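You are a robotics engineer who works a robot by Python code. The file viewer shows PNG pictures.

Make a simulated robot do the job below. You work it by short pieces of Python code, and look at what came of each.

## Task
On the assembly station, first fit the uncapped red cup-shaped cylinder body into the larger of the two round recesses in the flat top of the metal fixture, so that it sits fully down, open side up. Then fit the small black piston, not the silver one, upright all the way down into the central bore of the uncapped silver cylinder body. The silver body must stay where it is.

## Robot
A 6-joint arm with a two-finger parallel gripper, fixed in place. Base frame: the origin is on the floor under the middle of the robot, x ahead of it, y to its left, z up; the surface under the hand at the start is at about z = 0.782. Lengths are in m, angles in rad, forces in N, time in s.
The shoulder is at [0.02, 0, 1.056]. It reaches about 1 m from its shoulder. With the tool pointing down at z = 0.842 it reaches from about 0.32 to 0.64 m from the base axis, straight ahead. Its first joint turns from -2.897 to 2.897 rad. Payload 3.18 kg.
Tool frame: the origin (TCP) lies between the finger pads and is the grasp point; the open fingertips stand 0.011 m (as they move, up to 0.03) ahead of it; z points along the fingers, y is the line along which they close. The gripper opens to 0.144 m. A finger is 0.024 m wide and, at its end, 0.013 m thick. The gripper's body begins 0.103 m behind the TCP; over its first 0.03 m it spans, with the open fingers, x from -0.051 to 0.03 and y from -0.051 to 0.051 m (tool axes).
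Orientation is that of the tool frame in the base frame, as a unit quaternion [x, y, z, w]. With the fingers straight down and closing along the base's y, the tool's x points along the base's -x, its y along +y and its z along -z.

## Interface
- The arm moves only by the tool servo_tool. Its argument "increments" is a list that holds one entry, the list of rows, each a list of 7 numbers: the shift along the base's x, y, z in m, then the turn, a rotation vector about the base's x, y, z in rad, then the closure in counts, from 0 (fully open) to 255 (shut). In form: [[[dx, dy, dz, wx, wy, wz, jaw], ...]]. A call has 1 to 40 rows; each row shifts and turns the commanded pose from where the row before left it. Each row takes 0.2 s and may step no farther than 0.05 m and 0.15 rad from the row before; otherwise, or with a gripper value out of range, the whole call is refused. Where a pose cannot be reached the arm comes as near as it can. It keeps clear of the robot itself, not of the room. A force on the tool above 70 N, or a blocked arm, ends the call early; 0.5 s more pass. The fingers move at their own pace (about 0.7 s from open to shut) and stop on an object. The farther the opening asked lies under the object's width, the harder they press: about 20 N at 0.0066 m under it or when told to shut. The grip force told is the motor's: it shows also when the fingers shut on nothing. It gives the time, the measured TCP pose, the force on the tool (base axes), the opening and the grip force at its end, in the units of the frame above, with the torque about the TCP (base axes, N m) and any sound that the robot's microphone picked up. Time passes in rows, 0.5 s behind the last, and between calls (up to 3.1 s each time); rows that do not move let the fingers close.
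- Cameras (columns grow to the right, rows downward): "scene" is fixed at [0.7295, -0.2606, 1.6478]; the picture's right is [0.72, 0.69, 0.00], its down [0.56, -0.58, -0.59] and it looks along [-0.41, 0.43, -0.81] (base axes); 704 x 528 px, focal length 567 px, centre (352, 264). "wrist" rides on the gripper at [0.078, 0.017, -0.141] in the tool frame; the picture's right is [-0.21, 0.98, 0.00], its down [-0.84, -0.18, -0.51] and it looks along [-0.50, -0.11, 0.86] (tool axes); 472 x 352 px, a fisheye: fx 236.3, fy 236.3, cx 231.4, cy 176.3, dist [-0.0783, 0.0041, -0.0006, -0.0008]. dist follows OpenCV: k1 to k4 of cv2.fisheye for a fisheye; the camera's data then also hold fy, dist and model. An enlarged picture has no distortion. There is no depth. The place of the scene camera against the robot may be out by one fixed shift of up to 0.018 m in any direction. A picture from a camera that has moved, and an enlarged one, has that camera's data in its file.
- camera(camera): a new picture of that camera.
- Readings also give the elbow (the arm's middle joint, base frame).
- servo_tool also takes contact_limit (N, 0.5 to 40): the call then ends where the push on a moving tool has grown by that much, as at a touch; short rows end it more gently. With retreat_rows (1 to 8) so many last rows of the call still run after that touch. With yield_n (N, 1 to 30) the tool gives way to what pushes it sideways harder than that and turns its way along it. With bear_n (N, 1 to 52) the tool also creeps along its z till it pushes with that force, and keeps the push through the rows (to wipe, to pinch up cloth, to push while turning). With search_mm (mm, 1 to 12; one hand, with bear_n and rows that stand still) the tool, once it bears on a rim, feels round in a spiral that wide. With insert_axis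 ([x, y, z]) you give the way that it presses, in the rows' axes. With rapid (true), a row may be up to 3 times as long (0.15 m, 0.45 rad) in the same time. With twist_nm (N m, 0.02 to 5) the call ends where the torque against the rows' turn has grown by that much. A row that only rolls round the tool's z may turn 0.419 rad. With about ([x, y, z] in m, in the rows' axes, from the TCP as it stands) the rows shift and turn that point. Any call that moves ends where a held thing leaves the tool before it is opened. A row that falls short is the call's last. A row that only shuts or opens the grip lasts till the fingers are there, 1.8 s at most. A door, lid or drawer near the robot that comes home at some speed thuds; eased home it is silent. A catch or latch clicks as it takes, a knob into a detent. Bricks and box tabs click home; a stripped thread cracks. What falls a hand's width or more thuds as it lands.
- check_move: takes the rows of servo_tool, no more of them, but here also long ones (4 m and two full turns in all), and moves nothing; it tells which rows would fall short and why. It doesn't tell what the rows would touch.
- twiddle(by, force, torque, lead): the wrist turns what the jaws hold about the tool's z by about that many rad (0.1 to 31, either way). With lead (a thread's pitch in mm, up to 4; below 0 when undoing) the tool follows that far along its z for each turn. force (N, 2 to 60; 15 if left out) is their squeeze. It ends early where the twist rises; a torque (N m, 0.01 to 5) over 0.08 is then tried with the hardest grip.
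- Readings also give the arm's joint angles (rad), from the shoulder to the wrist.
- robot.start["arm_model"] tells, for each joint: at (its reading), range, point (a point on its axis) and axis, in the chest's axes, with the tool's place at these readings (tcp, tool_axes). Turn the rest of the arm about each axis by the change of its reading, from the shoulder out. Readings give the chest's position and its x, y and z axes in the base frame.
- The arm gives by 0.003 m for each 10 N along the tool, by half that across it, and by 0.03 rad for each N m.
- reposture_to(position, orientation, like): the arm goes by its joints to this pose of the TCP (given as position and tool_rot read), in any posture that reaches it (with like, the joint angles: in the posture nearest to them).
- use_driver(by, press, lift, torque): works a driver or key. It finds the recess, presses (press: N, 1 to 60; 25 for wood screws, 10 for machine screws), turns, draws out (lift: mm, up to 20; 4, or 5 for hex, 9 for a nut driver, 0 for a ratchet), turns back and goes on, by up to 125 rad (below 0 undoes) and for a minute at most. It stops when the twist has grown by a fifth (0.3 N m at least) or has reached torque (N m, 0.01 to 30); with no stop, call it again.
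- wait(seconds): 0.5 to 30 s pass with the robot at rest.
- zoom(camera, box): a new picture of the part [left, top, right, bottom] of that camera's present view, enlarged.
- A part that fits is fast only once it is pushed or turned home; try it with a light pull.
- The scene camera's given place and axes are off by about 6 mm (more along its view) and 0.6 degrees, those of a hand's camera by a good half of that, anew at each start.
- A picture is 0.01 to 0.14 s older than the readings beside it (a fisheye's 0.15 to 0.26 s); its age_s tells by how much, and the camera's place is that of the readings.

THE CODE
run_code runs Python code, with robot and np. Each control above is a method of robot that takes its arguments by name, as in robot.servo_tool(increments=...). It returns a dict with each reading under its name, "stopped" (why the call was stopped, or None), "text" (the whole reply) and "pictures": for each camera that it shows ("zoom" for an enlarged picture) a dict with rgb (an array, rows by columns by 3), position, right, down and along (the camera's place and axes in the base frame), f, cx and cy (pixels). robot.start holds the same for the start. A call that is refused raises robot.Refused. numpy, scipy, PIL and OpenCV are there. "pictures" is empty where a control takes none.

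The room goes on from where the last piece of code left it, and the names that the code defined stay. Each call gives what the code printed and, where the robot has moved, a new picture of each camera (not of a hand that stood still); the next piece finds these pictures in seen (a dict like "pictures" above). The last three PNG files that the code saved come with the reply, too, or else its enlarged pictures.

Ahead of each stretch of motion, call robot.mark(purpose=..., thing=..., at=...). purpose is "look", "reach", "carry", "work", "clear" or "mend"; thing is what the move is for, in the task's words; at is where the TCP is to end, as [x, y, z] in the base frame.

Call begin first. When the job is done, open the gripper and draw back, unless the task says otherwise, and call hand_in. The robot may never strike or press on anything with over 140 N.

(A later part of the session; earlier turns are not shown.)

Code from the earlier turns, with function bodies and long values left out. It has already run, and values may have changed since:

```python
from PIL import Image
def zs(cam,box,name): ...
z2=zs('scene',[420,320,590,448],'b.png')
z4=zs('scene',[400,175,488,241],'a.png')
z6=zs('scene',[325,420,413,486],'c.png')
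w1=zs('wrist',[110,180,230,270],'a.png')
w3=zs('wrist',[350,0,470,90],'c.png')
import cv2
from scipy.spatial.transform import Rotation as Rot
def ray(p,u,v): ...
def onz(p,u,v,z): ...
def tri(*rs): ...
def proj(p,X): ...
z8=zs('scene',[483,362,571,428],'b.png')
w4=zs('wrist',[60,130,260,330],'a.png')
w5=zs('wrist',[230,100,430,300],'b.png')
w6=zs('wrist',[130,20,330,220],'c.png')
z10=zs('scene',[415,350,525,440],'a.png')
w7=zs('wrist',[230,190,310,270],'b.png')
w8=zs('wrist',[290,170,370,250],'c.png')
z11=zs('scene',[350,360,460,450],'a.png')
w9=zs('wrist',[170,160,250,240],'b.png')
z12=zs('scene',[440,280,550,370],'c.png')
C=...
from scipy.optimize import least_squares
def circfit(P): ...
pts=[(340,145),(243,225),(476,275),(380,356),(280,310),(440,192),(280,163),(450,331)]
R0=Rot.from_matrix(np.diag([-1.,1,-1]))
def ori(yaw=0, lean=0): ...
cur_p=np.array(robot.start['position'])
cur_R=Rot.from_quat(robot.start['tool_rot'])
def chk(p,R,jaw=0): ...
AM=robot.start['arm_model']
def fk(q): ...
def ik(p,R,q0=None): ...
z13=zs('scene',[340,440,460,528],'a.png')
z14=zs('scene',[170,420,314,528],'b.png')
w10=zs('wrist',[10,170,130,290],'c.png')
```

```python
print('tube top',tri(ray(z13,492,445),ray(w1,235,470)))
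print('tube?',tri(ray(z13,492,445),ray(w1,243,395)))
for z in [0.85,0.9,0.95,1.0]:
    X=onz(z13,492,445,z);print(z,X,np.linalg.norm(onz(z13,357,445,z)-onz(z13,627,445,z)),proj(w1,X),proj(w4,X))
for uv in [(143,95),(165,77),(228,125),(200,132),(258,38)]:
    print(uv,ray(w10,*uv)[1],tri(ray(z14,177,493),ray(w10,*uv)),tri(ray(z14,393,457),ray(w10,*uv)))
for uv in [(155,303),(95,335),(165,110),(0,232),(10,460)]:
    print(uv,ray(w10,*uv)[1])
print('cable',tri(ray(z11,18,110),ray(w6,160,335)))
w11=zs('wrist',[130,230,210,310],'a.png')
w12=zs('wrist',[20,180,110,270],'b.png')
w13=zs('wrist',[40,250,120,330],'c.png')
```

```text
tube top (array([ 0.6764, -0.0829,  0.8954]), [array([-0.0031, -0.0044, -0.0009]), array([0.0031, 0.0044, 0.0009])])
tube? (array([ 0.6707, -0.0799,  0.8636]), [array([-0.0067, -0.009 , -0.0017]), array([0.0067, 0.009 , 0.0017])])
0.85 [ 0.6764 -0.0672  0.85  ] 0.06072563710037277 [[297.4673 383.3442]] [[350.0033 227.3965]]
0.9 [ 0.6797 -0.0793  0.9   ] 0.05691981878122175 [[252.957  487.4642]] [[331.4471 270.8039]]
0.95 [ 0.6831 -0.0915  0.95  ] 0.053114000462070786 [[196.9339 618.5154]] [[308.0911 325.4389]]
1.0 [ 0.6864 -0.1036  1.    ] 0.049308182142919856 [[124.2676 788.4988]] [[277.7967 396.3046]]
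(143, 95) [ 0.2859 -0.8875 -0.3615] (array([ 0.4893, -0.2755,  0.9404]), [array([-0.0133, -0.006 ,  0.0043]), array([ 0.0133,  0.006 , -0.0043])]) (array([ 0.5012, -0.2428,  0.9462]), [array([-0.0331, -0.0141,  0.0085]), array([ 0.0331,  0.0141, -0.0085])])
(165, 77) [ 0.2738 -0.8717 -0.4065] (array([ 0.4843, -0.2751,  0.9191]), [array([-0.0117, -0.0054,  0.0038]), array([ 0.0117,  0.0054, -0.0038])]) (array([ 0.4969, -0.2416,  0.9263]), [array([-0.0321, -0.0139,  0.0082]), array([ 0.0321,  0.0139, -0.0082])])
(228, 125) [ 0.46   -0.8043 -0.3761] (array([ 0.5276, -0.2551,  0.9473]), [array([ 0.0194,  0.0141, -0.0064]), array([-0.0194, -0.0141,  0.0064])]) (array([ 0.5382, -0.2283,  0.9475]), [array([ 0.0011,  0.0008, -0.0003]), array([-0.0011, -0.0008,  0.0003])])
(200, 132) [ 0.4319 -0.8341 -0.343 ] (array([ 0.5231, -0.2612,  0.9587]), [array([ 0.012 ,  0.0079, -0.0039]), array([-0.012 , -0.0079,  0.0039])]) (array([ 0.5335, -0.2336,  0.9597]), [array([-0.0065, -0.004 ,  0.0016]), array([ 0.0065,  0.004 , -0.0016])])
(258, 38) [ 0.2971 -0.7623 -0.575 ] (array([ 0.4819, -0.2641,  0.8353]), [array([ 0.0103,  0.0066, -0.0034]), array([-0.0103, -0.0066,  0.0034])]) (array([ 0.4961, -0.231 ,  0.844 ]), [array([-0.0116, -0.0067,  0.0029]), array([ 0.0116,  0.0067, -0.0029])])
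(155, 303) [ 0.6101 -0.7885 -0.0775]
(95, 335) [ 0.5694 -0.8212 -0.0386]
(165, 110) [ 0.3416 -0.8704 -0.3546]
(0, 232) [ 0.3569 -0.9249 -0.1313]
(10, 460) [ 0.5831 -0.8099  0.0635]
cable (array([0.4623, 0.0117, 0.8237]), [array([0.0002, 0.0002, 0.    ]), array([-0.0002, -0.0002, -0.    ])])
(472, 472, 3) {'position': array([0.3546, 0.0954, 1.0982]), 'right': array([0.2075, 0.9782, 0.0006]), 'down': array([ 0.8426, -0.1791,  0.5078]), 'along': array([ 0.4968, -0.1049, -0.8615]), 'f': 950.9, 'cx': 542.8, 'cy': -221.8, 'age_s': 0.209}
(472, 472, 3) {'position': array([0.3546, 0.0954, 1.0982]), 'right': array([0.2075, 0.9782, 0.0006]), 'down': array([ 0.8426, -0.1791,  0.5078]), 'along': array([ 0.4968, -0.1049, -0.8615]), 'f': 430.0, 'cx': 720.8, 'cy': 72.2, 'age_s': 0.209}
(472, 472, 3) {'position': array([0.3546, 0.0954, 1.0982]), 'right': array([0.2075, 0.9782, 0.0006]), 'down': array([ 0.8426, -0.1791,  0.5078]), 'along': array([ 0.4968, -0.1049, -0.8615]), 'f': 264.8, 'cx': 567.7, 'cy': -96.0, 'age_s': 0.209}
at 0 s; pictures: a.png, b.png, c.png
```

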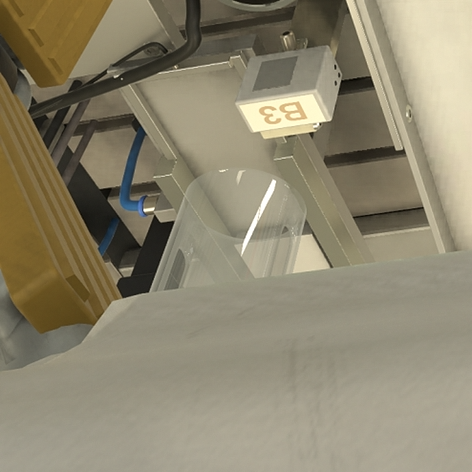

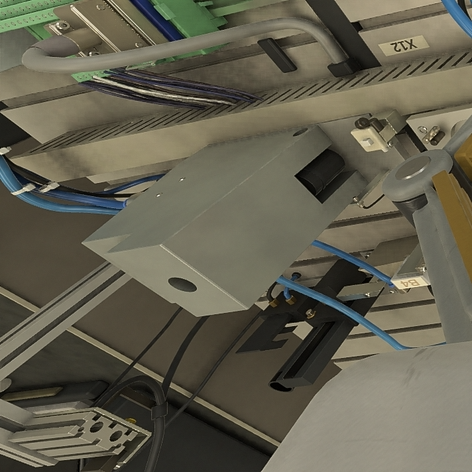

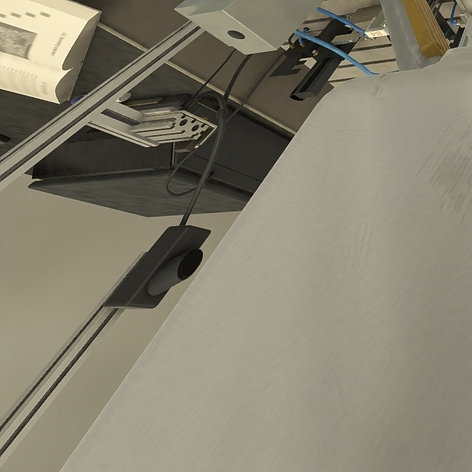

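```python
from scipy.interpolate import CubicSpline
from scipy.spatial.transform import Slerp
cmd_p=np.array([0.4313,0.0784,0.9570]);cmd_R=R0;cmd_j=0
LOG=[]
def rows_to(ps,R=None,jaw=None,n=10,rfrac=(0,1),jfrac=(0,1)):
    ps=np.atleast_2d(np.array(ps,float));R=cmd_R if R is None else R;jaw=cmd_j if jaw is None else jaw
    P=np.vstack([cmd_p,ps]);s=np.r_[0,np.cumsum(np.linalg.norm(np.diff(P,axis=0),axis=1)+1e-9)];s/=s[-1]
    from scipy.interpolate import PchipInterpolator
    sp=PchipInterpolator(s,P)
    t=np.linspace(0,1,n+1);u=0.25*t+0.75*(3*t**2-2*t**3)
    w=(R*cmd_R.inv()).as_rotvec()
    ur=np.clip((u-rfrac[0])/(rfrac[1]-rfrac[0]),0,1);uj=np.clip((u-jfrac[0])/(jfrac[1]-jfrac[0]),0,1)
    X=sp(u)
    return [[*map(float,X[i+1]-X[i]),*map(float,w*(ur[i+1]-ur[i])),float(round(cmd_j+(jaw-cmd_j)*uj[i+1]))] for i in range(n)]
def run(rows,**kw):
    global cmd_p,cmd_R,cmd_j,cur_p,cur_R,last
    r=robot.servo_tool(increments=[rows],**kw);last=r
    cur_p=np.array(r['position']);cur_R=Rot.from_quat(r['tool_rot'])
    for a in rows:
        cmd_p=cmd_p+np.array(a[:3]);cmd_R=Rot.from_rotvec(a[3:6])*cmd_R
    cmd_j=rows[-1][6]
    print(r['text']);print('cmd',cmd_p,'err',cur_p-cmd_p,(cur_R*cmd_R.inv()).as_rotvec())
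    if r['stopped'] or 'bear_n' in kw or 'yield_n' in kw: cmd_p=cur_p.copy()
    LOG.append(r)
    return r
rows=rows_to([[0.56,0.112,0.975],[0.668,0.141,0.962]],ori(0.65,0.27),140,n=12)
print(robot.check_move(increments=[rows])['text'])
robot.mark(purpose='reach',thing='red cylinder body',at=[0.68,0.15,0.90])
r=run(rows)
```

```text
every row is in reach
clock: 3.0
position: [0.6691, 0.1405, 0.9618]
tool_rot: [-0.316, 0.939, 0.043, 0.128]
ft_force: [-0.2, 0.3, -0.1]
moment: [0.0, -0.01, 0.03]
grip_width: 0.0649
grip_force: 0.1
joint angles: [-0.162, 0.698, 0.0, 1.33, 0.164, 0.88, -0.578]
elbow: [0.2967, 0.0468, 1.3341]
joints allow a turn about the tool's z of: [3.491, -2.443]
chest position: [0.0001, 0.0003, 1.0557]
chest axes: [[1.0, 0.0, 0.0], [0.0, 1.0, 0.0], [0.0, 0.0, 1.0]]
cmd [0.668 0.141 0.962] err [ 0.0011 -0.0005 -0.0002] [ 0.0004 -0.0008 -0.0008]
at 3 s; pictures: scene, wrist
```

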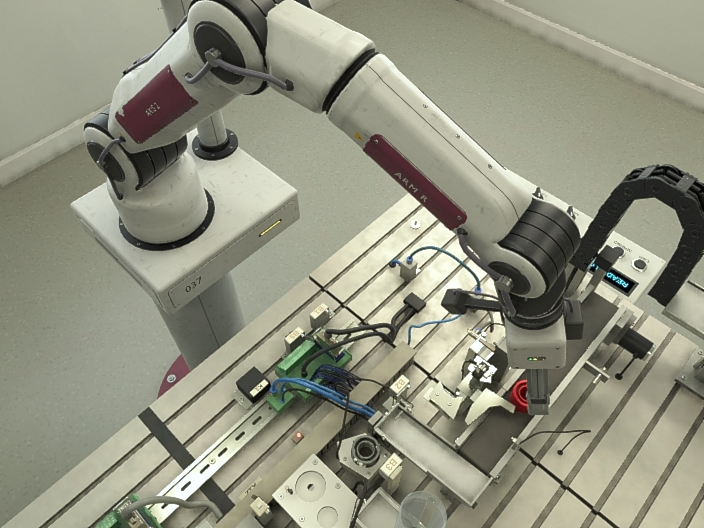

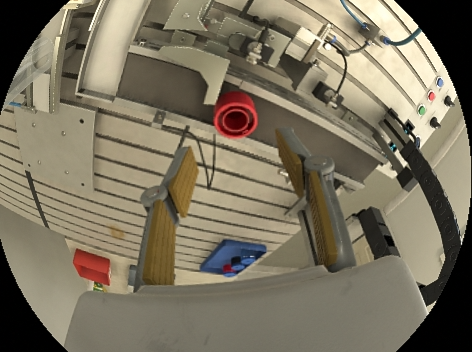

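```python
def zs(cam,box,name=None):
    r=robot.zoom(camera=cam,box=box)
    p=r['pictures']['zoom']
    if name: Image.fromarray(p['rgb']).save(name)
    return p
V1=seen['wrist'];print({a:b for a,b in V1.items() if a!='rgb'}); print(last['position'],last['tool_rot'])
a1=zs('wrist',[195,75,275,155],'a.png')
a2=zs('wrist',[150,0,280,130],'b.png')
s1=zs('scene',[490,355,578,421],'c.png')
```

```text
{'position': array([0.5703, 0.0839, 1.0786]), 'right': array([-0.4307,  0.9007,  0.0564]), 'down': array([0.6479, 0.2651, 0.7141]), 'along': array([ 0.6282,  0.3441, -0.6978]), 'f': 236.3, 'cx': 231.4, 'cy': 176.3, 'fy': 236.3, 'dist': array([-0.0783,  0.0041, -0.0006, -0.0008]), 'model': 'fisheye', 'age_s': 0.189}
[0.6691, 0.1405, 0.9618] [-0.316, 0.939, 0.043, 0.128]
at 3 s; pictures: a.png, b.png, c.png
```

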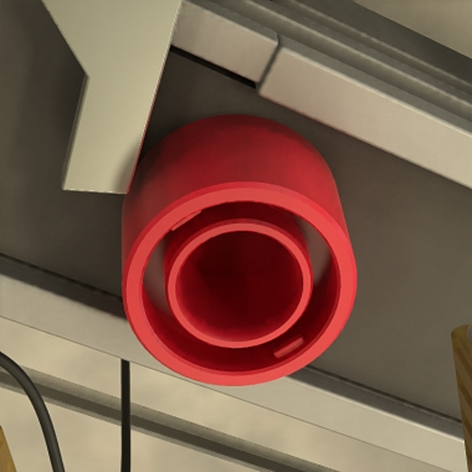

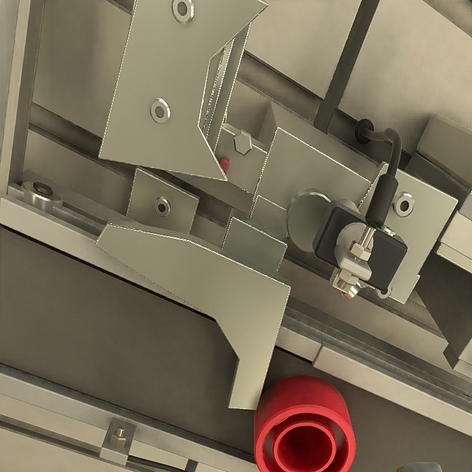

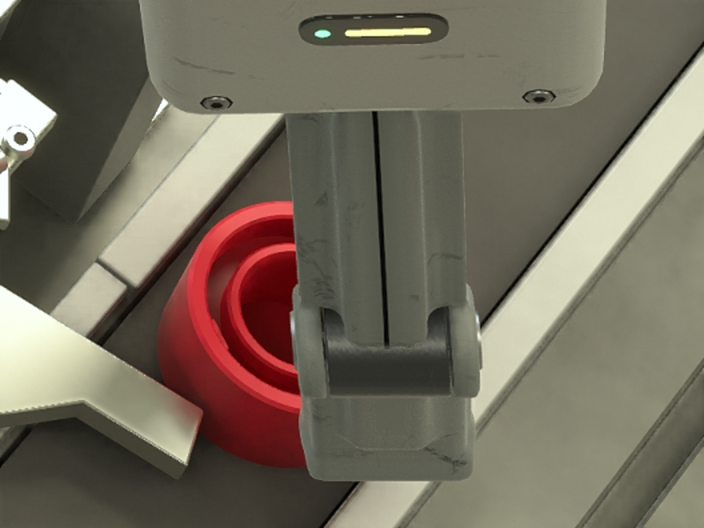

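```python
a3=zs('wrist',[145,135,225,215],'a.png')
a4=zs('wrist',[255,115,335,195],'b.png')
a5=zs('wrist',[195,220,275,300],'c.png')
```

```text
at 3 s; pictures: a.png, b.png, c.png
```

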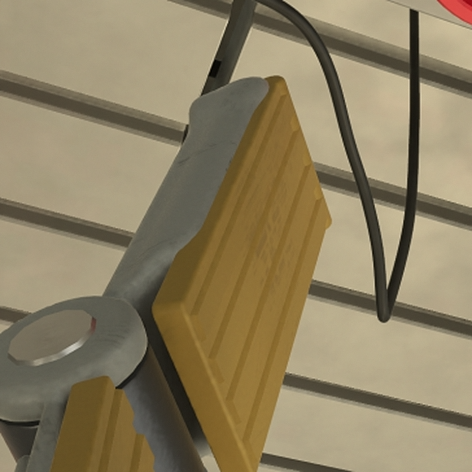

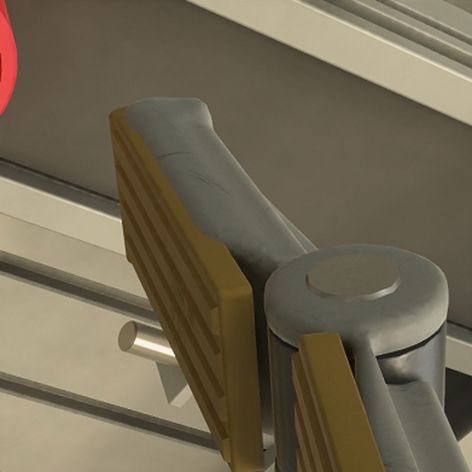

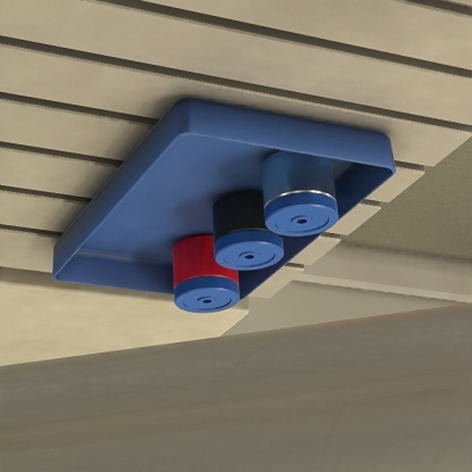

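```python
def camR(p): 
    M=np.c_[p['right'],p['down'],p['along']];U,_,Vt=np.linalg.svd(M);return U@Vt
V0=robot.start['pictures']['wrist']
ms=[]
for V,rd in [(V0,robot.start),(V1,LOG[0])]:
    T=Rot.from_quat(rd['tool_rot']).as_matrix()
    ms.append((T.T@camR(V),T.T@(V['position']-np.array(rd['position']))));print(ms[-1], fk(rd['joint angles'])[0]-rd['position'])
MR=Rot.from_matrix([m[0] for m in ms]).mean().as_matrix();Mt=np.mean([m[1] for m in ms],0)
def iswrist(p): return abs(p['position'][2]-1.6478)>1e-3
def toolpose(p):
    T=camR(p)@MR.T;return np.array(p['position'])-T@Mt,T
OBS=[]  # (name,pic,u,v)
for k,c in C.items():
    OBS+= [(k,*c[:3]),(k,*c[3:])]
OBS+=[('blk_tip',z4,360,171),('blk_tip',w3,357,229),('sil_tip',z4,128,362),('sil_tip',w3,216,266),('corner',z4,235,8),('corner',w3,459,58),('corner2',z4,349,80),('corner2',w3,412,158),
('hscrew1',z6,159,308),('hscrew1',w1,182,157),('B3',z6,531,362),('B3',w1,270,311),
('screwA',a2,183,9),('screwB',a2,160,110),('plate_tip1',a2,268,4),('plate_tip2',a2,227,180),('plate_c',a2,100,158),('arm_corner',a2,290,286),('arm_knee',a2,238,359),('arm_knee',a1,87,76),('arm_knee2',a2,216,319),('arm_tail',a2,96,245),('arm_tip',a1,128,193),('screwC',a2,385,290),('hex',a2,243,143),('arm_tip2',a1,63,189),('arm_tip2',z8,243,410),('arm_tip',z8,259,354),
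]
# gripper features: (name,pic,u,v,toolpose,side,opening)
TP1=toolpose(V1);TP0=toolpose(V0)
CIRC=[] # (name,pic,pts)
def cam(p,x):
    R=camR(p);o=np.array(p['position'])
    if iswrist(p): return o+R@x[0:3],R@Rot.from_rotvec(x[3:6]).as_matrix()
    return o+x[6:9],R@Rot.from_rotvec(x[9:12]).as_matrix()
def fix(p,x=None):
    x=CAL if x is None else x
    o,R=cam(p,x);q=dict(p);q.update(position=o,right=R[:,0],down=R[:,1],along=R[:,2]);return q
def ba(verbose=True):
    names=sorted({o[0] for o in OBS});idx={n:i for i,n in enumerate(names)}
    X0=np.array([tri(*[ray(*o[1:]) for o in OBS if o[0]==n])[0] for n in names])
    dc=[camR(o[1]).T@ray(*o[1:])[1] for o in OBS]
    keys=[tuple(np.round(o[1]['position'],4)) for o in OBS];uk=sorted(set(keys));pic={k:o[1] for k,o in zip(keys,OBS)}
    ki=np.array([uk.index(k) for k in keys]);pi=np.array([idx[o[0]] for o in OBS]);dc=np.array(dc)
    sg=np.array([1.5/o[1]['f']+0.0003 for o in OBS])
    nv=len(uk)
    def f(x):
        X=x[12+6*nv:].reshape(-1,3);pv=x[12:12+6*nv].reshape(-1,6)
        cs=[cam(pic[k],x) for k in uk]
        O=np.array([c[0] for c in cs])+pv[:,:3];Rs=np.array([c[1] for c in cs])@Rot.from_rotvec(pv[:,3:]).as_matrix()
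        d=np.einsum('nji,nj->ni',Rs[ki],X[pi]-O[ki]);d/=np.linalg.norm(d,axis=1)[:,None]
        return np.r_[((d-dc)/sg[:,None]).ravel(),x[:3]/0.0025,x[3:6]/0.005,x[6:9]/0.01,x[9:12]/0.008,(pv[:,:3]/0.0003).ravel(),(pv[:,3:]/0.0007).ravel()]
    s=least_squares(f,np.r_[np.zeros(12+6*nv),X0.ravel()],loss='soft_l1',x_scale=0.001)
    cov=np.linalg.inv(s.jac.T@s.jac);sd=np.sqrt(np.diag(cov))
    X=s.x[12+6*nv:].reshape(-1,3);res=np.linalg.norm(s.fun[:3*len(OBS)].reshape(-1,3),axis=1)
    print('cal',s.x[:12]);print('sd ',sd[:12])
    if verbose:
        for n in names: print(n,X[idx[n]],sd[12+6*nv:].reshape(-1,3)[idx[n]],np.round(res[pi==idx[n]],1))
    return s.x[:12],dict(zip(names,X))
CAL,PT=ba()
from scipy import ndimage as ndi
def redmask(p):
    a=p['rgb'].astype(float);return (a[...,0]>1.6*a[...,1])&(a[...,0]>1.5*a[...,2])
pa=[(123,285),(357,280),(240,386),(243,181),(155,215),(325,212),(160,358),(322,355)]
for z in [0.88,0.885,0.89,0.895]:
    print(z,circfit(np.array([onz(fix(z8),*p,z) for p in pts])),circfit(np.array([onz(fix(a1),*p,z) for p in pa])))
def intool(p,u,v,ax,val,TP=None):
    t,T=toolpose(p) if TP is None else TP
    o,d=ray(fix(p),u,v);o=T.T@(o-t);d=T.T@d;return o+d*(val-o[ax])/d[ax]
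print(intool(a3,283,77,1,-0.0325),intool(a3,332,222,1,-0.0325),intool(a4,109,112,1,0.0325),intool(a4,127,255,1,0.0325))
print(intool(a3,283,77,0,0.012),intool(a3,332,222,0,-0.012),intool(a4,109,112,0,0.012),intool(a4,127,255,0,-0.012))
print(intool(s1,305,478,1,-0.0455,TP1),intool(s1,474,478,1,-0.0455,TP1))
```

```text
(array([[-0.2056, -0.843 , -0.497 ],
       [ 0.9786, -0.1774, -0.1039],
       [-0.0006, -0.5078,  0.8615]]), array([ 0.0767,  0.0166, -0.141 ])) [-0.0004 -0.0004 -0.0012]
(array([[-0.2092, -0.8428, -0.4959],
       [ 0.9779, -0.1806, -0.1056],
       [-0.0006, -0.507 ,  0.8619]]), array([ 0.0775,  0.0146, -0.1428])) [ 0.0007 -0.0004  0.0002]
cal [-0.0029  0.0035  0.0048 -0.0066 -0.0042  0.008  -0.0086  0.0051 -0.0048 -0.0015 -0.0011  0.0005]
sd  [0.0033 0.0046 0.0049 0.0047 0.0056 0.0065 0.0062 0.0076 0.0069 0.0055 0.0062 0.0064]
B2 [0.5258 0.0532 0.8486] [0.0029 0.0037 0.0084] [0.1 0.1]
B3 [ 0.5999 -0.0533  0.8739] [0.0036 0.0047 0.0081] [0.1 0.2]
arm_corner [0.6279 0.1192 0.8825] [0.003  0.0032 0.0081] [0.3 0.2 0.1]
arm_knee [0.6575 0.1122 0.8829] [0.0033 0.0033 0.0082] [0.5 0.6 0.6 0.2]
arm_knee2 [0.6478 0.1    0.8827] [0.0032 0.0034 0.0081] [0.1 0.1 0.1]
arm_tail [0.6421 0.0585 0.882 ] [0.0034 0.0037 0.0081] [0.2 0.2 0. ]
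arm_tip [0.6735 0.1255 0.8832] [0.0034 0.0032 0.0082] [0.1 1.1 0.6 0.3]
arm_tip2 [0.6774 0.1154 0.8824] [0.0034 0.0033 0.0082] [0.1 0.2]
blk_tip [0.3159 0.4402 0.803 ] [0.0042 0.0081 0.0128] [0.  0.1]
chute_c [ 0.5428 -0.0234  0.8474] [0.0033 0.0044 0.0083] [0.2 0.1]
corner [0.2469 0.4787 0.7849] [0.0064 0.0111 0.0153] [0.1 0.3]
corner2 [0.284  0.4805 0.7828] [0.0052 0.0099 0.0143] [0.  0.2]
hex [0.6012 0.092  0.8671] [0.003  0.0034 0.0082] [0.2 0.1 0.1]
hscrew1 [ 0.5398 -0.0813  0.8344] [0.0036 0.0051 0.0085] [0.2 0.3]
knob [0.5715 0.1967 0.8699] [0.0025 0.0027 0.0084] [0. 0.]
plate_c [0.6214 0.0544 0.8738] [0.0032 0.0037 0.0082] [0.2 0.1 0.2]
plate_tip1 [0.5714 0.0878 0.8735] [0.0028 0.0034 0.0081] [0.2 0.6 0.6]
plate_tip2 [0.6108 0.0905 0.8738] [0.003  0.0034 0.0082] [0.2 0.3 0.2]
screwA [0.5814 0.068  0.8755] [0.0029 0.0035 0.0081] [0.2 0.1 0.2]
screwB [0.6032 0.0679 0.8755] [0.0031 0.0035 0.0081] [0.1 0.2 0.3]
screwC [0.6184 0.1533 0.8697] [0.0028 0.003  0.0083] [0.2 0.1 0.4]
sil_tip [0.3145 0.3506 0.8042] [0.0042 0.007  0.0128] [0. 0.]
0.88 (array([0.6754, 0.1559]), np.float64(0.04024125492793827), np.float64(0.00025826731261741726)) (array([0.6849, 0.1528]), np.float64(0.043472447342684), np.float64(0.00031142303991525065))
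0.885 (array([0.6757, 0.1532]), np.float64(0.039977564118372076), np.float64(0.0002565749519576155)) (array([0.6822, 0.1511]), np.float64(0.04237234462379217), np.float64(0.0003035422475081196))
0.89 (array([0.676 , 0.1505]), np.float64(0.039713873308862224), np.float64(0.0002548825912978335)) (array([0.6795, 0.1494]), np.float64(0.041272241904900066), np.float64(0.00029566145510102204))
0.895 (array([0.6763, 0.1478]), np.float64(0.039450182499327), np.float64(0.00025319023063804884)) (array([0.6767, 0.1476]), np.float64(0.040172139185961186), np.float64(0.0002877806626938544))
[ 0.0108 -0.0325  0.0206] [-0.0122 -0.0325  0.0207] [0.0055 0.0325 0.0345] [-0.019   0.0325  0.0349]
[ 0.012  -0.0317  0.0175] [-0.012  -0.0324  0.0203] [0.012  0.0305 0.0177] [-0.012   0.0309  0.0215]
[ 0.0093 -0.0455  0.0275] [-0.0167 -0.0455  0.0272]
at 3 s; pictures: none, as the robot has not moved
```

```python
r=robot.camera(camera='wrist');print(r['text']);print({a:b for a,b in r['pictures']['wrist'].items() if a!='rgb'})
r=robot.check_move(increments=[[[0,0,0,0,0,0,140]]]);print(r.keys())
print({a:b for a,b in a1.items() if a!='rgb'})
for nm,im,b in [('a.png',w1,(110,0,260,150)),('b.png',w6,(400,270,472,370)),('c.png',w5,(110,80,200,170))]:
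    I=Image.fromarray(im['rgb']).crop(b);I.resize((I.width*5,I.height*5),Image.BICUBIC).save(nm)
```

```text
taken
{'position': array([0.5703, 0.0839, 1.0786]), 'right': array([-0.4307,  0.9007,  0.0564]), 'down': array([0.6479, 0.2651, 0.7141]), 'along': array([ 0.6282,  0.3441, -0.6978]), 'f': 236.3, 'cx': 231.4, 'cy': 176.3, 'fy': 236.3, 'dist': array([-0.0783,  0.0041, -0.0006, -0.0008]), 'model': 'fisheye', 'age_s': 0.189}
dict_keys(['stopped', 'text', 'every row is in reach', 'pictures'])
{'position': array([0.5703, 0.0839, 1.0786]), 'right': array([-0.4307,  0.9007,  0.0564]), 'down': array([0.6479, 0.2651, 0.7141]), 'along': array([ 0.6282,  0.3441, -0.6978]), 'f': 1235.9, 'cx': 214.2, 'cy': 583.5, 'age_s': 0.189}
at 3 s; pictures: scene, wrist, a.png, b.png, c.png
```

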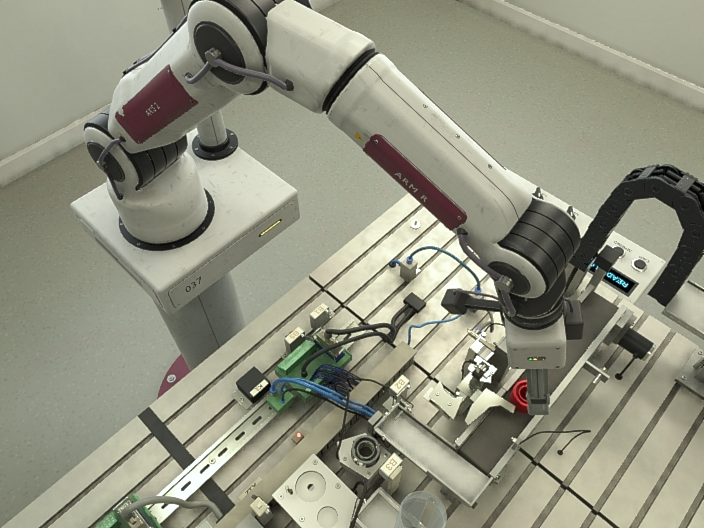

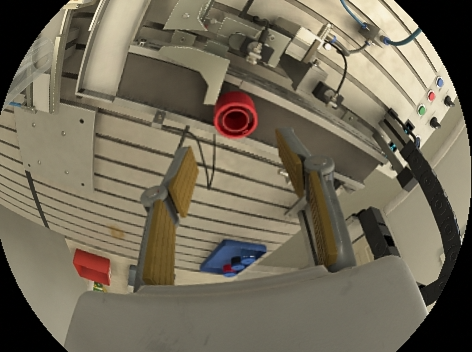

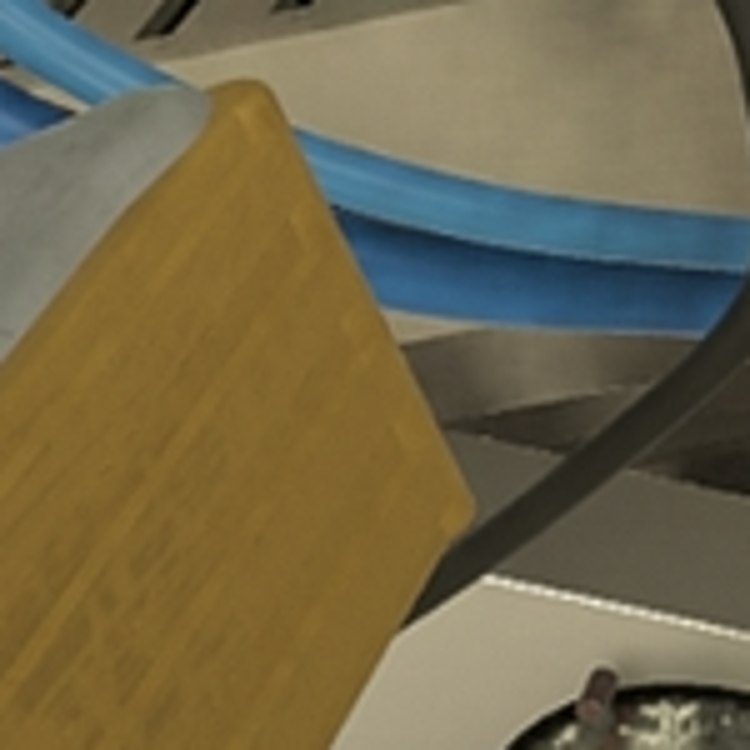

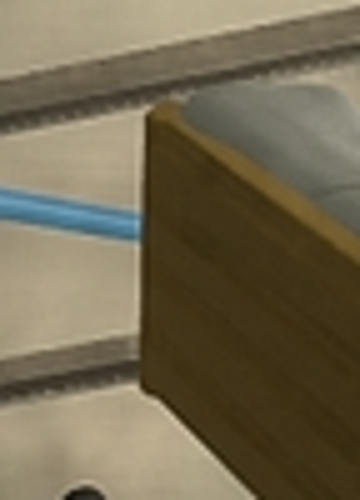

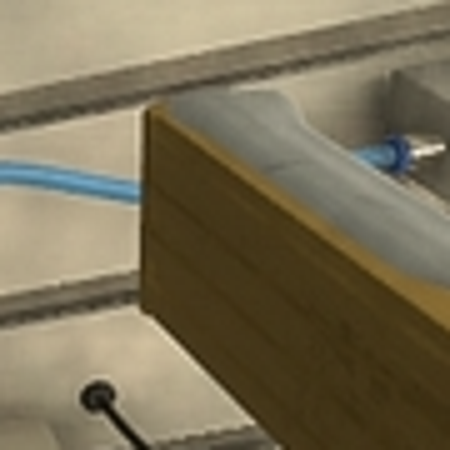

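```python
Mt=np.array([0.0778,0.0165,-0.1413])
VIEW={}
def key(p): return tuple(np.round(p['position'],4))
def regview(V,rd):
    pf,Rf,_=fk(rd['joint angles'])
    T=Rot.from_matrix([Rot.from_quat(rd['tool_rot']).as_matrix(),Rf,camR(V)@MR.T]).mean().as_matrix()
    tc=V['position']-T@Mt
    t=0.5*np.array(rd['position'])+0.35*pf+0.15*tc
    VIEW[key(V)]=(t,T);print('view',t,'read',np.array(rd['position'])-t,'fk',pf-t,'cam',tc-t);return t,T
TP0=regview(V0,robot.start);TP1=regview(V1,LOG[0])
def toolpose(p): return VIEW[key(p)]
def cam(p,x):
    if iswrist(p):
        t,T=VIEW[key(p)];return t+T@(Mt+x[0:3]),T@MR@Rot.from_rotvec(x[3:6]).as_matrix()
    return np.array(p['position'])+x[6:9],camR(p)@Rot.from_rotvec(x[9:12]).as_matrix()
# finger features: (pic,u,v,sx,sy,opening,zname)
FO=[(w1,164,16,1,-1,0.1437,'open'),(w1,205.5,103,-1,-1,0.1437,'open'),(w6,429,291,1,1,0.1437,'open'),(w6,428,348,-1,1,0.1437,'open'),
(a3,283,77,1,-1,0.0649,'65'),(a3,332,222,-1,-1,0.0649,'65'),(a4,109,112,1,1,0.0649,'65'),(a4,127,256,-1,1,0.0649,'65')]
# scene views of tool: (pic,u,v,TP,sx,y,zname)
SO=[(s1,305,478,TP1,1,-0.0455,'65'),(s1,474,478,TP1,-1,-0.0455,'65')]
ZC=[('corner',0.782,0.0015),('corner2',0.782,0.0015)]
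def ba(verbose=True):
    global ZT,PV
    names=sorted({o[0] for o in OBS});idx={n:i for i,n in enumerate(names)}
    X0=np.array([tri(*[ray(*o[1:]) for o in OBS if o[0]==n])[0] for n in names])
    dc=np.array([camR(o[1]).T@ray(*o[1:])[1] for o in OBS])
    keys=[key(o[1]) for o in OBS];uk=sorted(set(keys));pic={k:o[1] for k,o in zip(keys,OBS)}
    ki=np.array([uk.index(k) for k in keys]);pi=np.array([idx[o[0]] for o in OBS])
    sg=np.array([1.0/o[1]['f']+0.0002 for o in OBS]);nv=len(uk)
    zn=sorted({o[6] for o in FO});nz=len(zn)+2
    fd=np.array([camR(o[0]).T@ray(*o[:3])[1] for o in FO]);fs=np.array([o[3:6] for o in FO]);fz=np.array([zn.index(o[6]) for o in FO])
    b=12+nz
    def f(x):
        X=x[b+6*nv:].reshape(-1,3);pv=x[b:b+6*nv].reshape(-1,6);zt=x[14:b];hw,dy=x[12:14]
        cs=[cam(pic[k],x) for k in uk]
        O=np.array([c[0] for c in cs])+pv[:,:3];Rs=np.array([c[1] for c in cs])@Rot.from_rotvec(pv[:,3:]).as_matrix()
        d=np.einsum('nji,nj->ni',Rs[ki],X[pi]-O[ki]);d/=np.linalg.norm(d,axis=1)[:,None]
        F=np.c_[fs[:,0]*hw,fs[:,1]*(fs[:,2]/2+dy),zt[fz]]
        e=(F-(Mt+x[:3]))@(MR@Rot.from_rotvec(x[3:6]).as_matrix());e/=np.linalg.norm(e,axis=1)[:,None]
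        so=[]
        for p,u,v,TP,sx,y,z in SO:
            o,R=cam(p,x);g=R.T@(TP[0]+TP[1]@np.array([sx*0.012,y,zt[zn.index(z)]])-o);g/=np.linalg.norm(g)
            so+=list((g-camR(p).T@ray(p,u,v)[1])/0.002)
        return np.r_[((d-dc)/sg[:,None]).ravel(),((e-fd)/0.002).ravel(),so,[(X[idx[n],2]-z)/s for n,z,s in ZC],(hw-0.0118)/0.0005,dy/0.0005,(zt[zn.index('open')]-0.011)/0.001,x[:3]/0.003,x[3:6]/0.006,x[6:9]/0.01,x[9:12]/0.008,(pv[:,:3]/0.0004).ravel(),(pv[:,3:]/0.001).ravel()]
    s=least_squares(f,np.r_[np.zeros(12),0.012,0,np.full(nz-2,0.02),np.zeros(6*nv),X0.ravel()],x_scale=0.001)
    cov=np.linalg.inv(s.jac.T@s.jac);sd=np.sqrt(np.diag(cov))
    X=s.x[b+6*nv:].reshape(-1,3);res=np.linalg.norm(s.fun[:3*(len(OBS)+len(FO)+len(SO))].reshape(-1,3),axis=1)
    print('cal',s.x[:b],zn);print('sd ',sd[:b]);print('finger res',np.round(res[len(OBS):],1));res=res[:len(OBS)]
    ZT=dict(zip(zn,s.x[14:b]));PV=dict(zip(uk,s.x[b:b+6*nv].reshape(-1,6)))
    for n in names:
        if verbose is True or (verbose and n.startswith(verbose)) or res[pi==idx[n]].max()>3: print(n,X[idx[n]],sd[b+6*nv:].reshape(-1,3)[idx[n]],np.round(res[pi==idx[n]],1))
    return s.x[:12],dict(zip(names,X))
def ccenter(p,pts,z):
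    q=fix(p);c,D,sd=circfit(np.array([onz(q,*u,z) for u in pts]));return proj(q,[*c,z])[0]
OBS+=[('red',z8,*ccenter(z8,pts,0.89)),('red',a1,*ccenter(a1,pa,0.89))]
CAL,PT=ba()
z=PT['red'][2];print(circfit(np.array([onz(fix(z8),*p,z) for p in pts])),circfit(np.array([onz(fix(a1),*p,z) for p in pa])))
def circ(c,r,z,n=90):
    t=np.linspace(0,2*np.pi,n);return np.c_[c[0]+r*np.cos(t),c[1]+r*np.sin(t),np.full(n,z)]
def draw(p,curves,name,s=2):
    im=cv2.resize(np.ascontiguousarray(p['rgb']),None,fx=s,fy=s,interpolation=cv2.INTER_CUBIC)
    cols=[(0,255,0),(0,255,255),(255,255,0),(255,0,255),(0,128,255)]
    for i,c in enumerate(curves):
        uv=proj(fix(p),c)*s
        cv2.polylines(im,[np.round((uv-0.5)*16).astype(np.int32)],False,cols[i%5],1,cv2.LINE_AA,4)
    Image.fromarray(im).save(name)
c=PT['red']
draw(a1,[circ(c,0.02,z),circ(c,0.02,z-0.025)],'a.png');draw(z8,[circ(c,0.02,z),circ(c,0.02,z-0.025)],'b.png',1)
```

```text
view [0.4313 0.0785 0.9567] read [-0.      0.0001  0.0005] fk [-0.0004 -0.0003 -0.0007] cam [0.0011 0.0003 0.0002]
view [0.6695 0.1401 0.9621] read [-0.0004  0.0004 -0.0003] fk [ 0.0003 -0.     -0.0001] cam [ 0.0006 -0.0012  0.0011]
cal [-0.0027 -0.0035  0.0039 -0.0032 -0.0053  0.007  -0.008   0.0033 -0.0051  0.0005 -0.0034  0.0011  0.012   0.0004  0.029   0.0105] ['65', 'open']
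sd  [0.0006 0.0007 0.0011 0.0029 0.0034 0.0018 0.0034 0.0037 0.0028 0.0036 0.0045 0.0041 0.0001 0.0003 0.0011 0.0009]
finger res [0.4 0.3 0.9 0.7 0.6 0.3 0.2 1.  0.4 0.9]
B2 [0.5227 0.053  0.8447] [0.0008 0.0005 0.0016] [0.2 0.1]
B3 [ 0.5974 -0.0541  0.87  ] [0.0009 0.0007 0.0017] [0.1 0.2]
arm_corner [0.6254 0.1194 0.8786] [0.0007 0.0005 0.0015] [0.5 0.3 0.2]
arm_knee [0.6551 0.1125 0.8788] [0.0008 0.0005 0.0015] [0.6 0.8 0.8 0.2]
arm_knee2 [0.6455 0.1002 0.8787] [0.0008 0.0005 0.0015] [0.2 0.3 0.2]
arm_tail [0.6398 0.0585 0.8779] [0.0008 0.0005 0.0015] [0.3 0.2 0.2]
arm_tip [0.6712 0.1258 0.8791] [0.0008 0.0006 0.0015] [0.3 1.7 1.1 0.6]
arm_tip2 [0.6752 0.1157 0.8782] [0.0008 0.0006 0.0015] [0.2 0.3]
blk_tip [0.3115 0.4414 0.8001] [0.0023 0.0045 0.0049] [0. 0.]
chute_c [ 0.5399 -0.024   0.8434] [0.0009 0.0007 0.0017] [0.2 0.1]
corner [0.2421 0.4801 0.782 ] [0.0019 0.0027 0.0015] [0.1 0.3]
corner2 [0.2804 0.4802 0.7818] [0.0017 0.0026 0.0015] [0.1 0.4]
hex [0.5986 0.092  0.8631] [0.0007 0.0005 0.0015] [0.3 0.2 0.1]
hscrew1 [ 0.5369 -0.0822  0.8305] [0.001  0.0008 0.0019] [0.4 0.6]
knob [0.5687 0.1973 0.866 ] [0.0007 0.0007 0.0015] [0.2 0.1]
plate_c [0.619  0.0543 0.8697] [0.0008 0.0005 0.0015] [0.2 0.2 0. ]
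plate_tip1 [0.5687 0.0878 0.8697] [0.0007 0.0005 0.0015] [0.4 1.  1. ]
plate_tip2 [0.6083 0.0906 0.8698] [0.0007 0.0005 0.0015] [0.4 0.5 0.2]
red [0.6741 0.1479 0.8914] [0.0008 0.0006 0.0015] [0.1 0.1]
screwA [0.5787 0.0679 0.8716] [0.0007 0.0005 0.0015] [0.4 0.2 0.5]
screwB [0.6007 0.0679 0.8716] [0.0008 0.0005 0.0015] [0.1 0.2 0.4]
screwC [0.6158 0.1537 0.8657] [0.0007 0.0006 0.0015] [0.2 0.1 0.3]
sil_tip [0.3101 0.3515 0.801 ] [0.0023 0.004  0.005 ] [0.1 0.2]
(array([0.6741, 0.1477]), np.float64(0.03963059446369308), np.float64(0.000251007901853154)) (array([0.6741, 0.1479]), np.float64(0.040133677476901594), np.float64(0.00027667711529282967))
at 3 s; pictures: a.png, b.png
```

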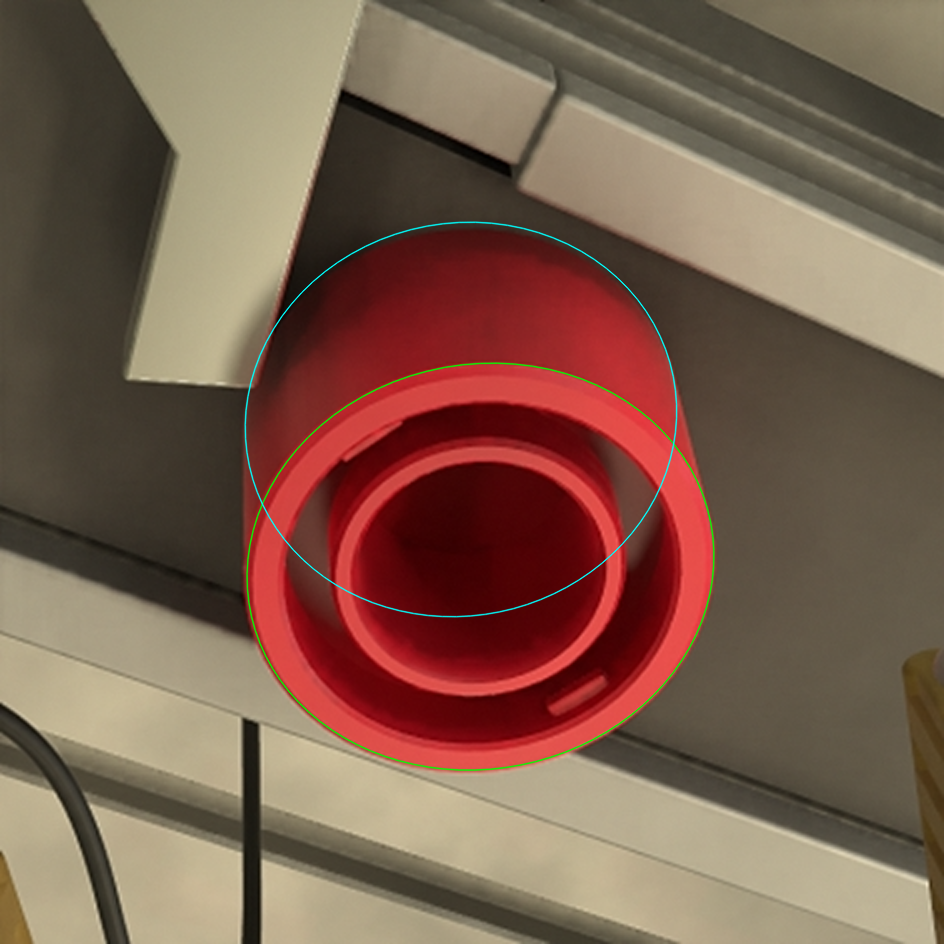

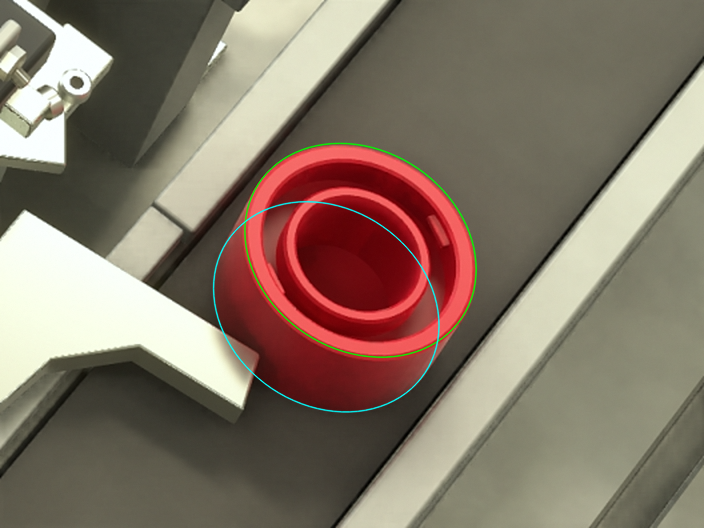

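```python
print('rail',tri(ray(fix(z8),184,232),ray(fix(a1),259,93)),tri(ray(fix(z8),155,207),ray(fix(a1),279,45)))
print('sens',tri(ray(fix(z2),403,497),ray(fix(a2),116,458)))
print('rail edge',onz(fix(z8),520,320,0.868),onz(fix(a1),400,400,0.868))
cup=PT['red'].copy();Rg=ori(0.65,0.27);u=np.array([np.cos(.65),np.sin(.65),0])
tip=cup+0.002*u+[0,0,-0.0148];G=tip-0.0297*Rg.as_matrix()[:,2];print(G)
off=TP1[0]-cmd_p
rows=rows_to([G-off+[0,0,0.025],G-off],Rg,155,n=7)
print(robot.check_move(increments=[rows])['text'])
railz=tri(ray(fix(z8),184,232),ray(fix(a1),259,93))[0][2]
if railz<0.8715:
    robot.mark(purpose='reach',thing='red cylinder body',at=list(map(float,G)))
    r=run(rows)
```

```text
rail (array([0.6484, 0.1397, 0.8727]), [array([0.0004, 0.0007, 0.0003]), array([-0.0004, -0.0007, -0.0003])]) (array([0.6413, 0.1406, 0.8702]), [array([0.    , 0.0001, 0.    ]), array([-0.    , -0.0001, -0.    ])])
sens (array([0.702 , 0.0801, 0.8954]), [array([0.0006, 0.001 , 0.0004]), array([-0.0006, -0.001 , -0.0004])])
rail edge [0.701  0.1687 0.868 ] [0.6976 0.1987 0.868 ]
[0.6694 0.1443 0.9052]
every row is in reach
at 3 s; pictures: scene, wrist
```

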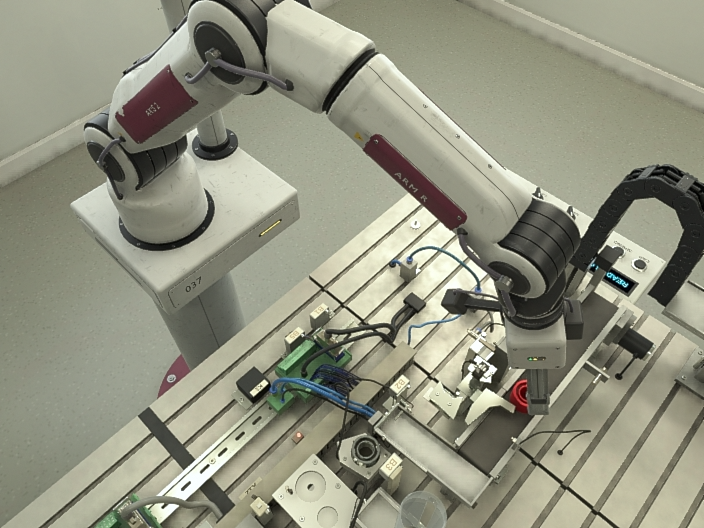

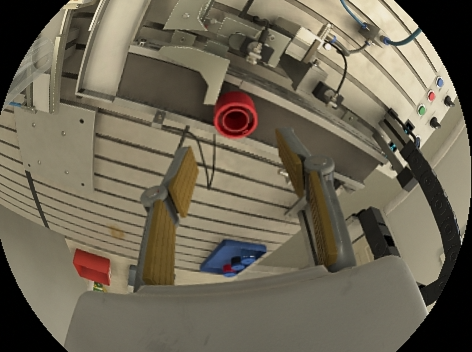

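```python
G=G+[0,0,0.002]
rows=rows_to([G-off+[0,0,0.025],G-off],Rg,158,n=7)
robot.mark(purpose='reach',thing='red cylinder body',at=list(map(float,G)))
r=run(rows)
```

```text
clock: 5.0
position: [0.6669, 0.1445, 0.9058]
tool_rot: [-0.316, 0.939, 0.044, 0.129]
ft_force: [-0.3, 0.5, -0.3]
moment: [0.0, -0.02, 0.03]
grip_width: 0.0568
grip_force: 0.0
joint angles: [-0.169, 0.756, 0.0, 1.4, 0.183, 0.754, -0.599]
elbow: [0.3127, 0.0483, 1.3168]
joints allow a turn about the tool's z of: [3.491, -2.269]
chest position: [0.0001, 0.0003, 1.0557]
chest axes: [[1.0, 0.0, 0.0], [0.0, 1.0, 0.0], [0.0, 0.0, 1.0]]
cmd [0.6679 0.1452 0.9071] err [-0.001  -0.0007 -0.0013] [ 0.0029 -0.0021 -0.0006]
at 5 s; pictures: scene, wrist
```

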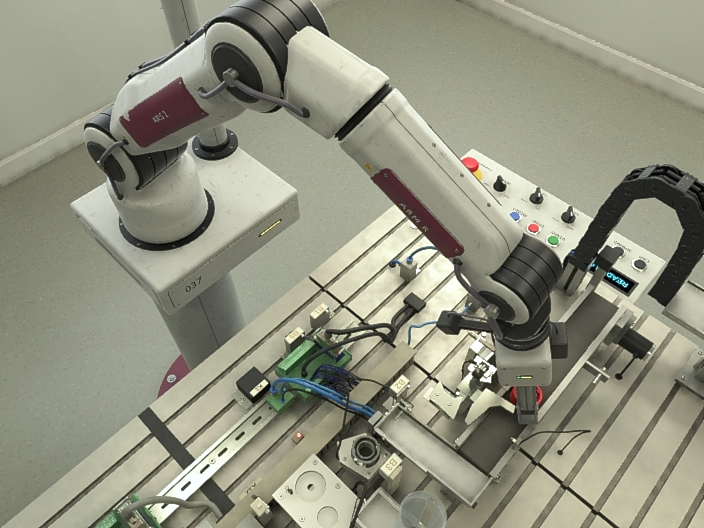

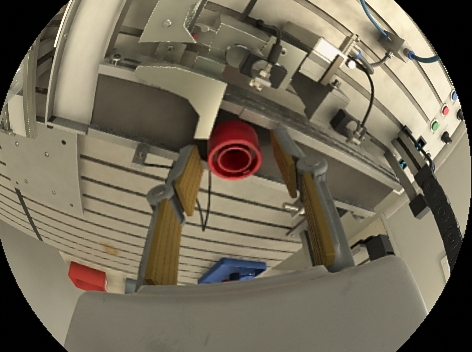

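```python
V2=seen['wrist'];TP2=regview(V2,last)
b1=zs('wrist',[175,95,305,225]);b2=zs('wrist',[135,0,285,150],'b.png');s2=zs('scene',[483,362,571,428])
def finger(TP,w,zt,L=0.05):
    t,T=TP;out=[]
    for s in(-1,1):
        P=np.array([[.012,s*w/2,zt-L],[.012,s*w/2,zt],[-.012,s*w/2,zt],[-.012,s*(w/2+.013),zt],[.012,s*(w/2+.013),zt],[.012,s*w/2,zt]])
        out.append(t+P@T.T)
    return out
draw(b1,[circ(cup,0.02,cup[2]),circ(cup,0.02,cup[2]-0.025)]+finger(TP2,0.0568,0.0295),'a.png')
draw(s2,[circ(cup,0.02,cup[2]),circ(cup,0.02,cup[2]-0.025)]+finger(TP2,0.0568,0.0295),'c.png',1)
print(TP2[1].T@(cup-TP2[0]))
```

```text
view [0.6671 0.1443 0.9059] read [-0.0002  0.0002 -0.0001] fk [ 0.0001 -0.0002 -0.0005] cam [ 0.0003 -0.0004  0.0014]
[-0.0036 -0.0014  0.016 ]
at 5 s; pictures: b.png, a.png, c.png
```

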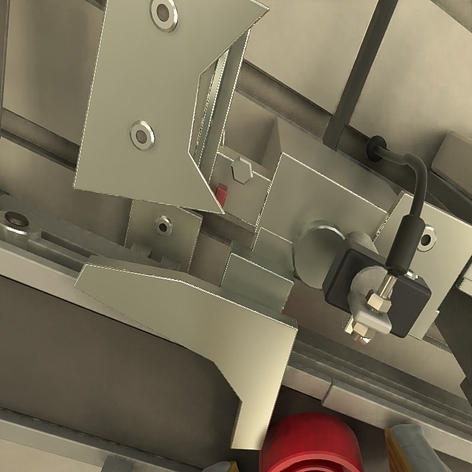

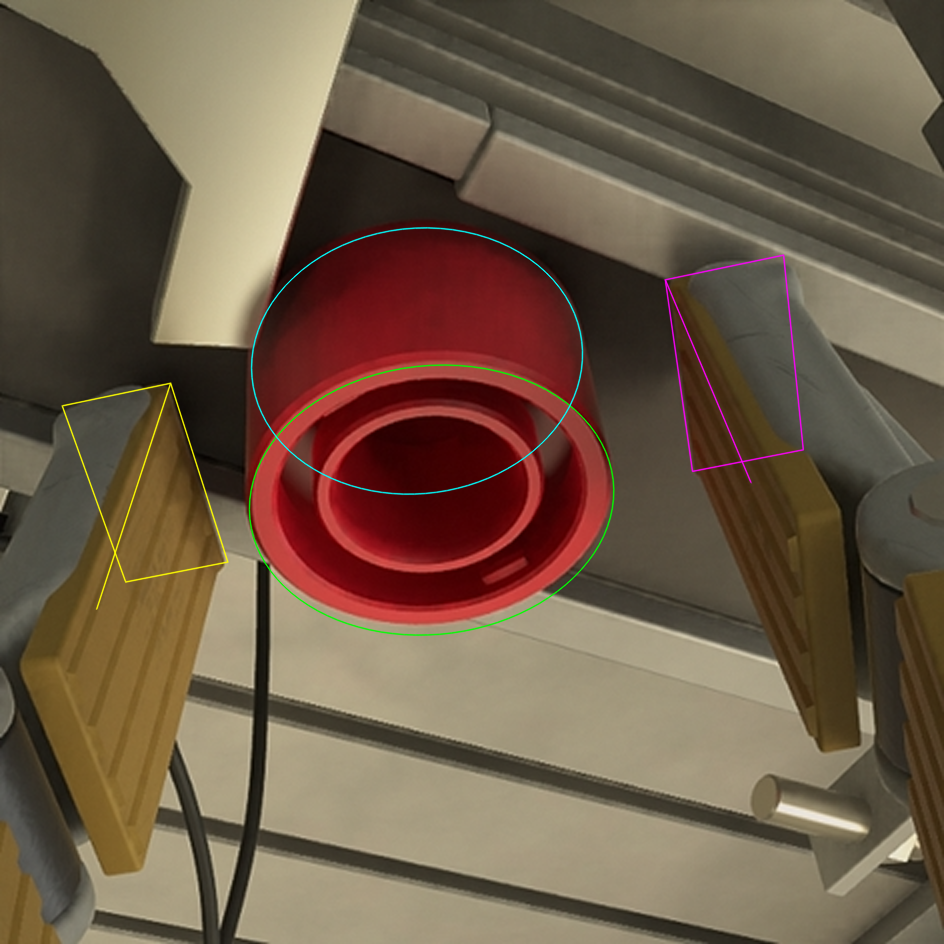

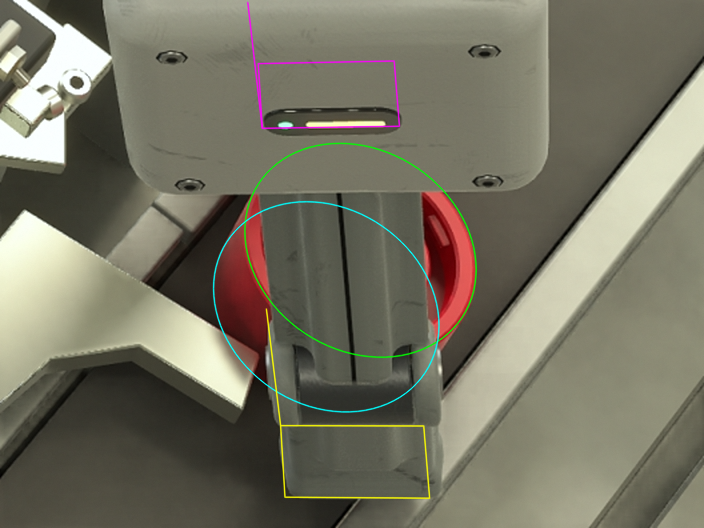

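```python
rows=[[0.0005,-0.0005,0,0,0,0,172],[0.0005,-0.0005,0,0,0,0,186],[0,0,0,0,0,0,205],[0,0,0,0,0,0,205]]
r=run(rows)
V3=r['pictures'].get('wrist');print(V3 is None)
c1=zs('wrist',[175,95,305,225],'a.png')
```

```text
clock: 6.8
position: [0.6675, 0.1438, 0.9072]
tool_rot: [-0.316, 0.939, 0.044, 0.129]
ft_force: [0.5, -0.3, -0.1]
mean force: [-0.08, 0.13, 0.24]
moment: [-0.02, 0.0, 0.0]
grip_width: 0.0399
grip_force: 19.2
joint angles: [-0.169, 0.756, 0.0, 1.396, 0.183, 0.756, -0.6]
elbow: [0.3106, 0.05, 1.3143]
joints allow a turn about the tool's z of: [3.491, -2.269]
chest position: [0.0001, 0.0003, 1.0557]
chest axes: [[1.0, 0.0, 0.0], [0.0, 1.0, 0.0], [0.0, 0.0, 1.0]]
cmd [0.6689 0.1442 0.9071] err [-0.0014 -0.0004  0.0001] [ 0.0029 -0.0021 -0.0006]
True
at 7 s; pictures: scene, wrist, a.png
```

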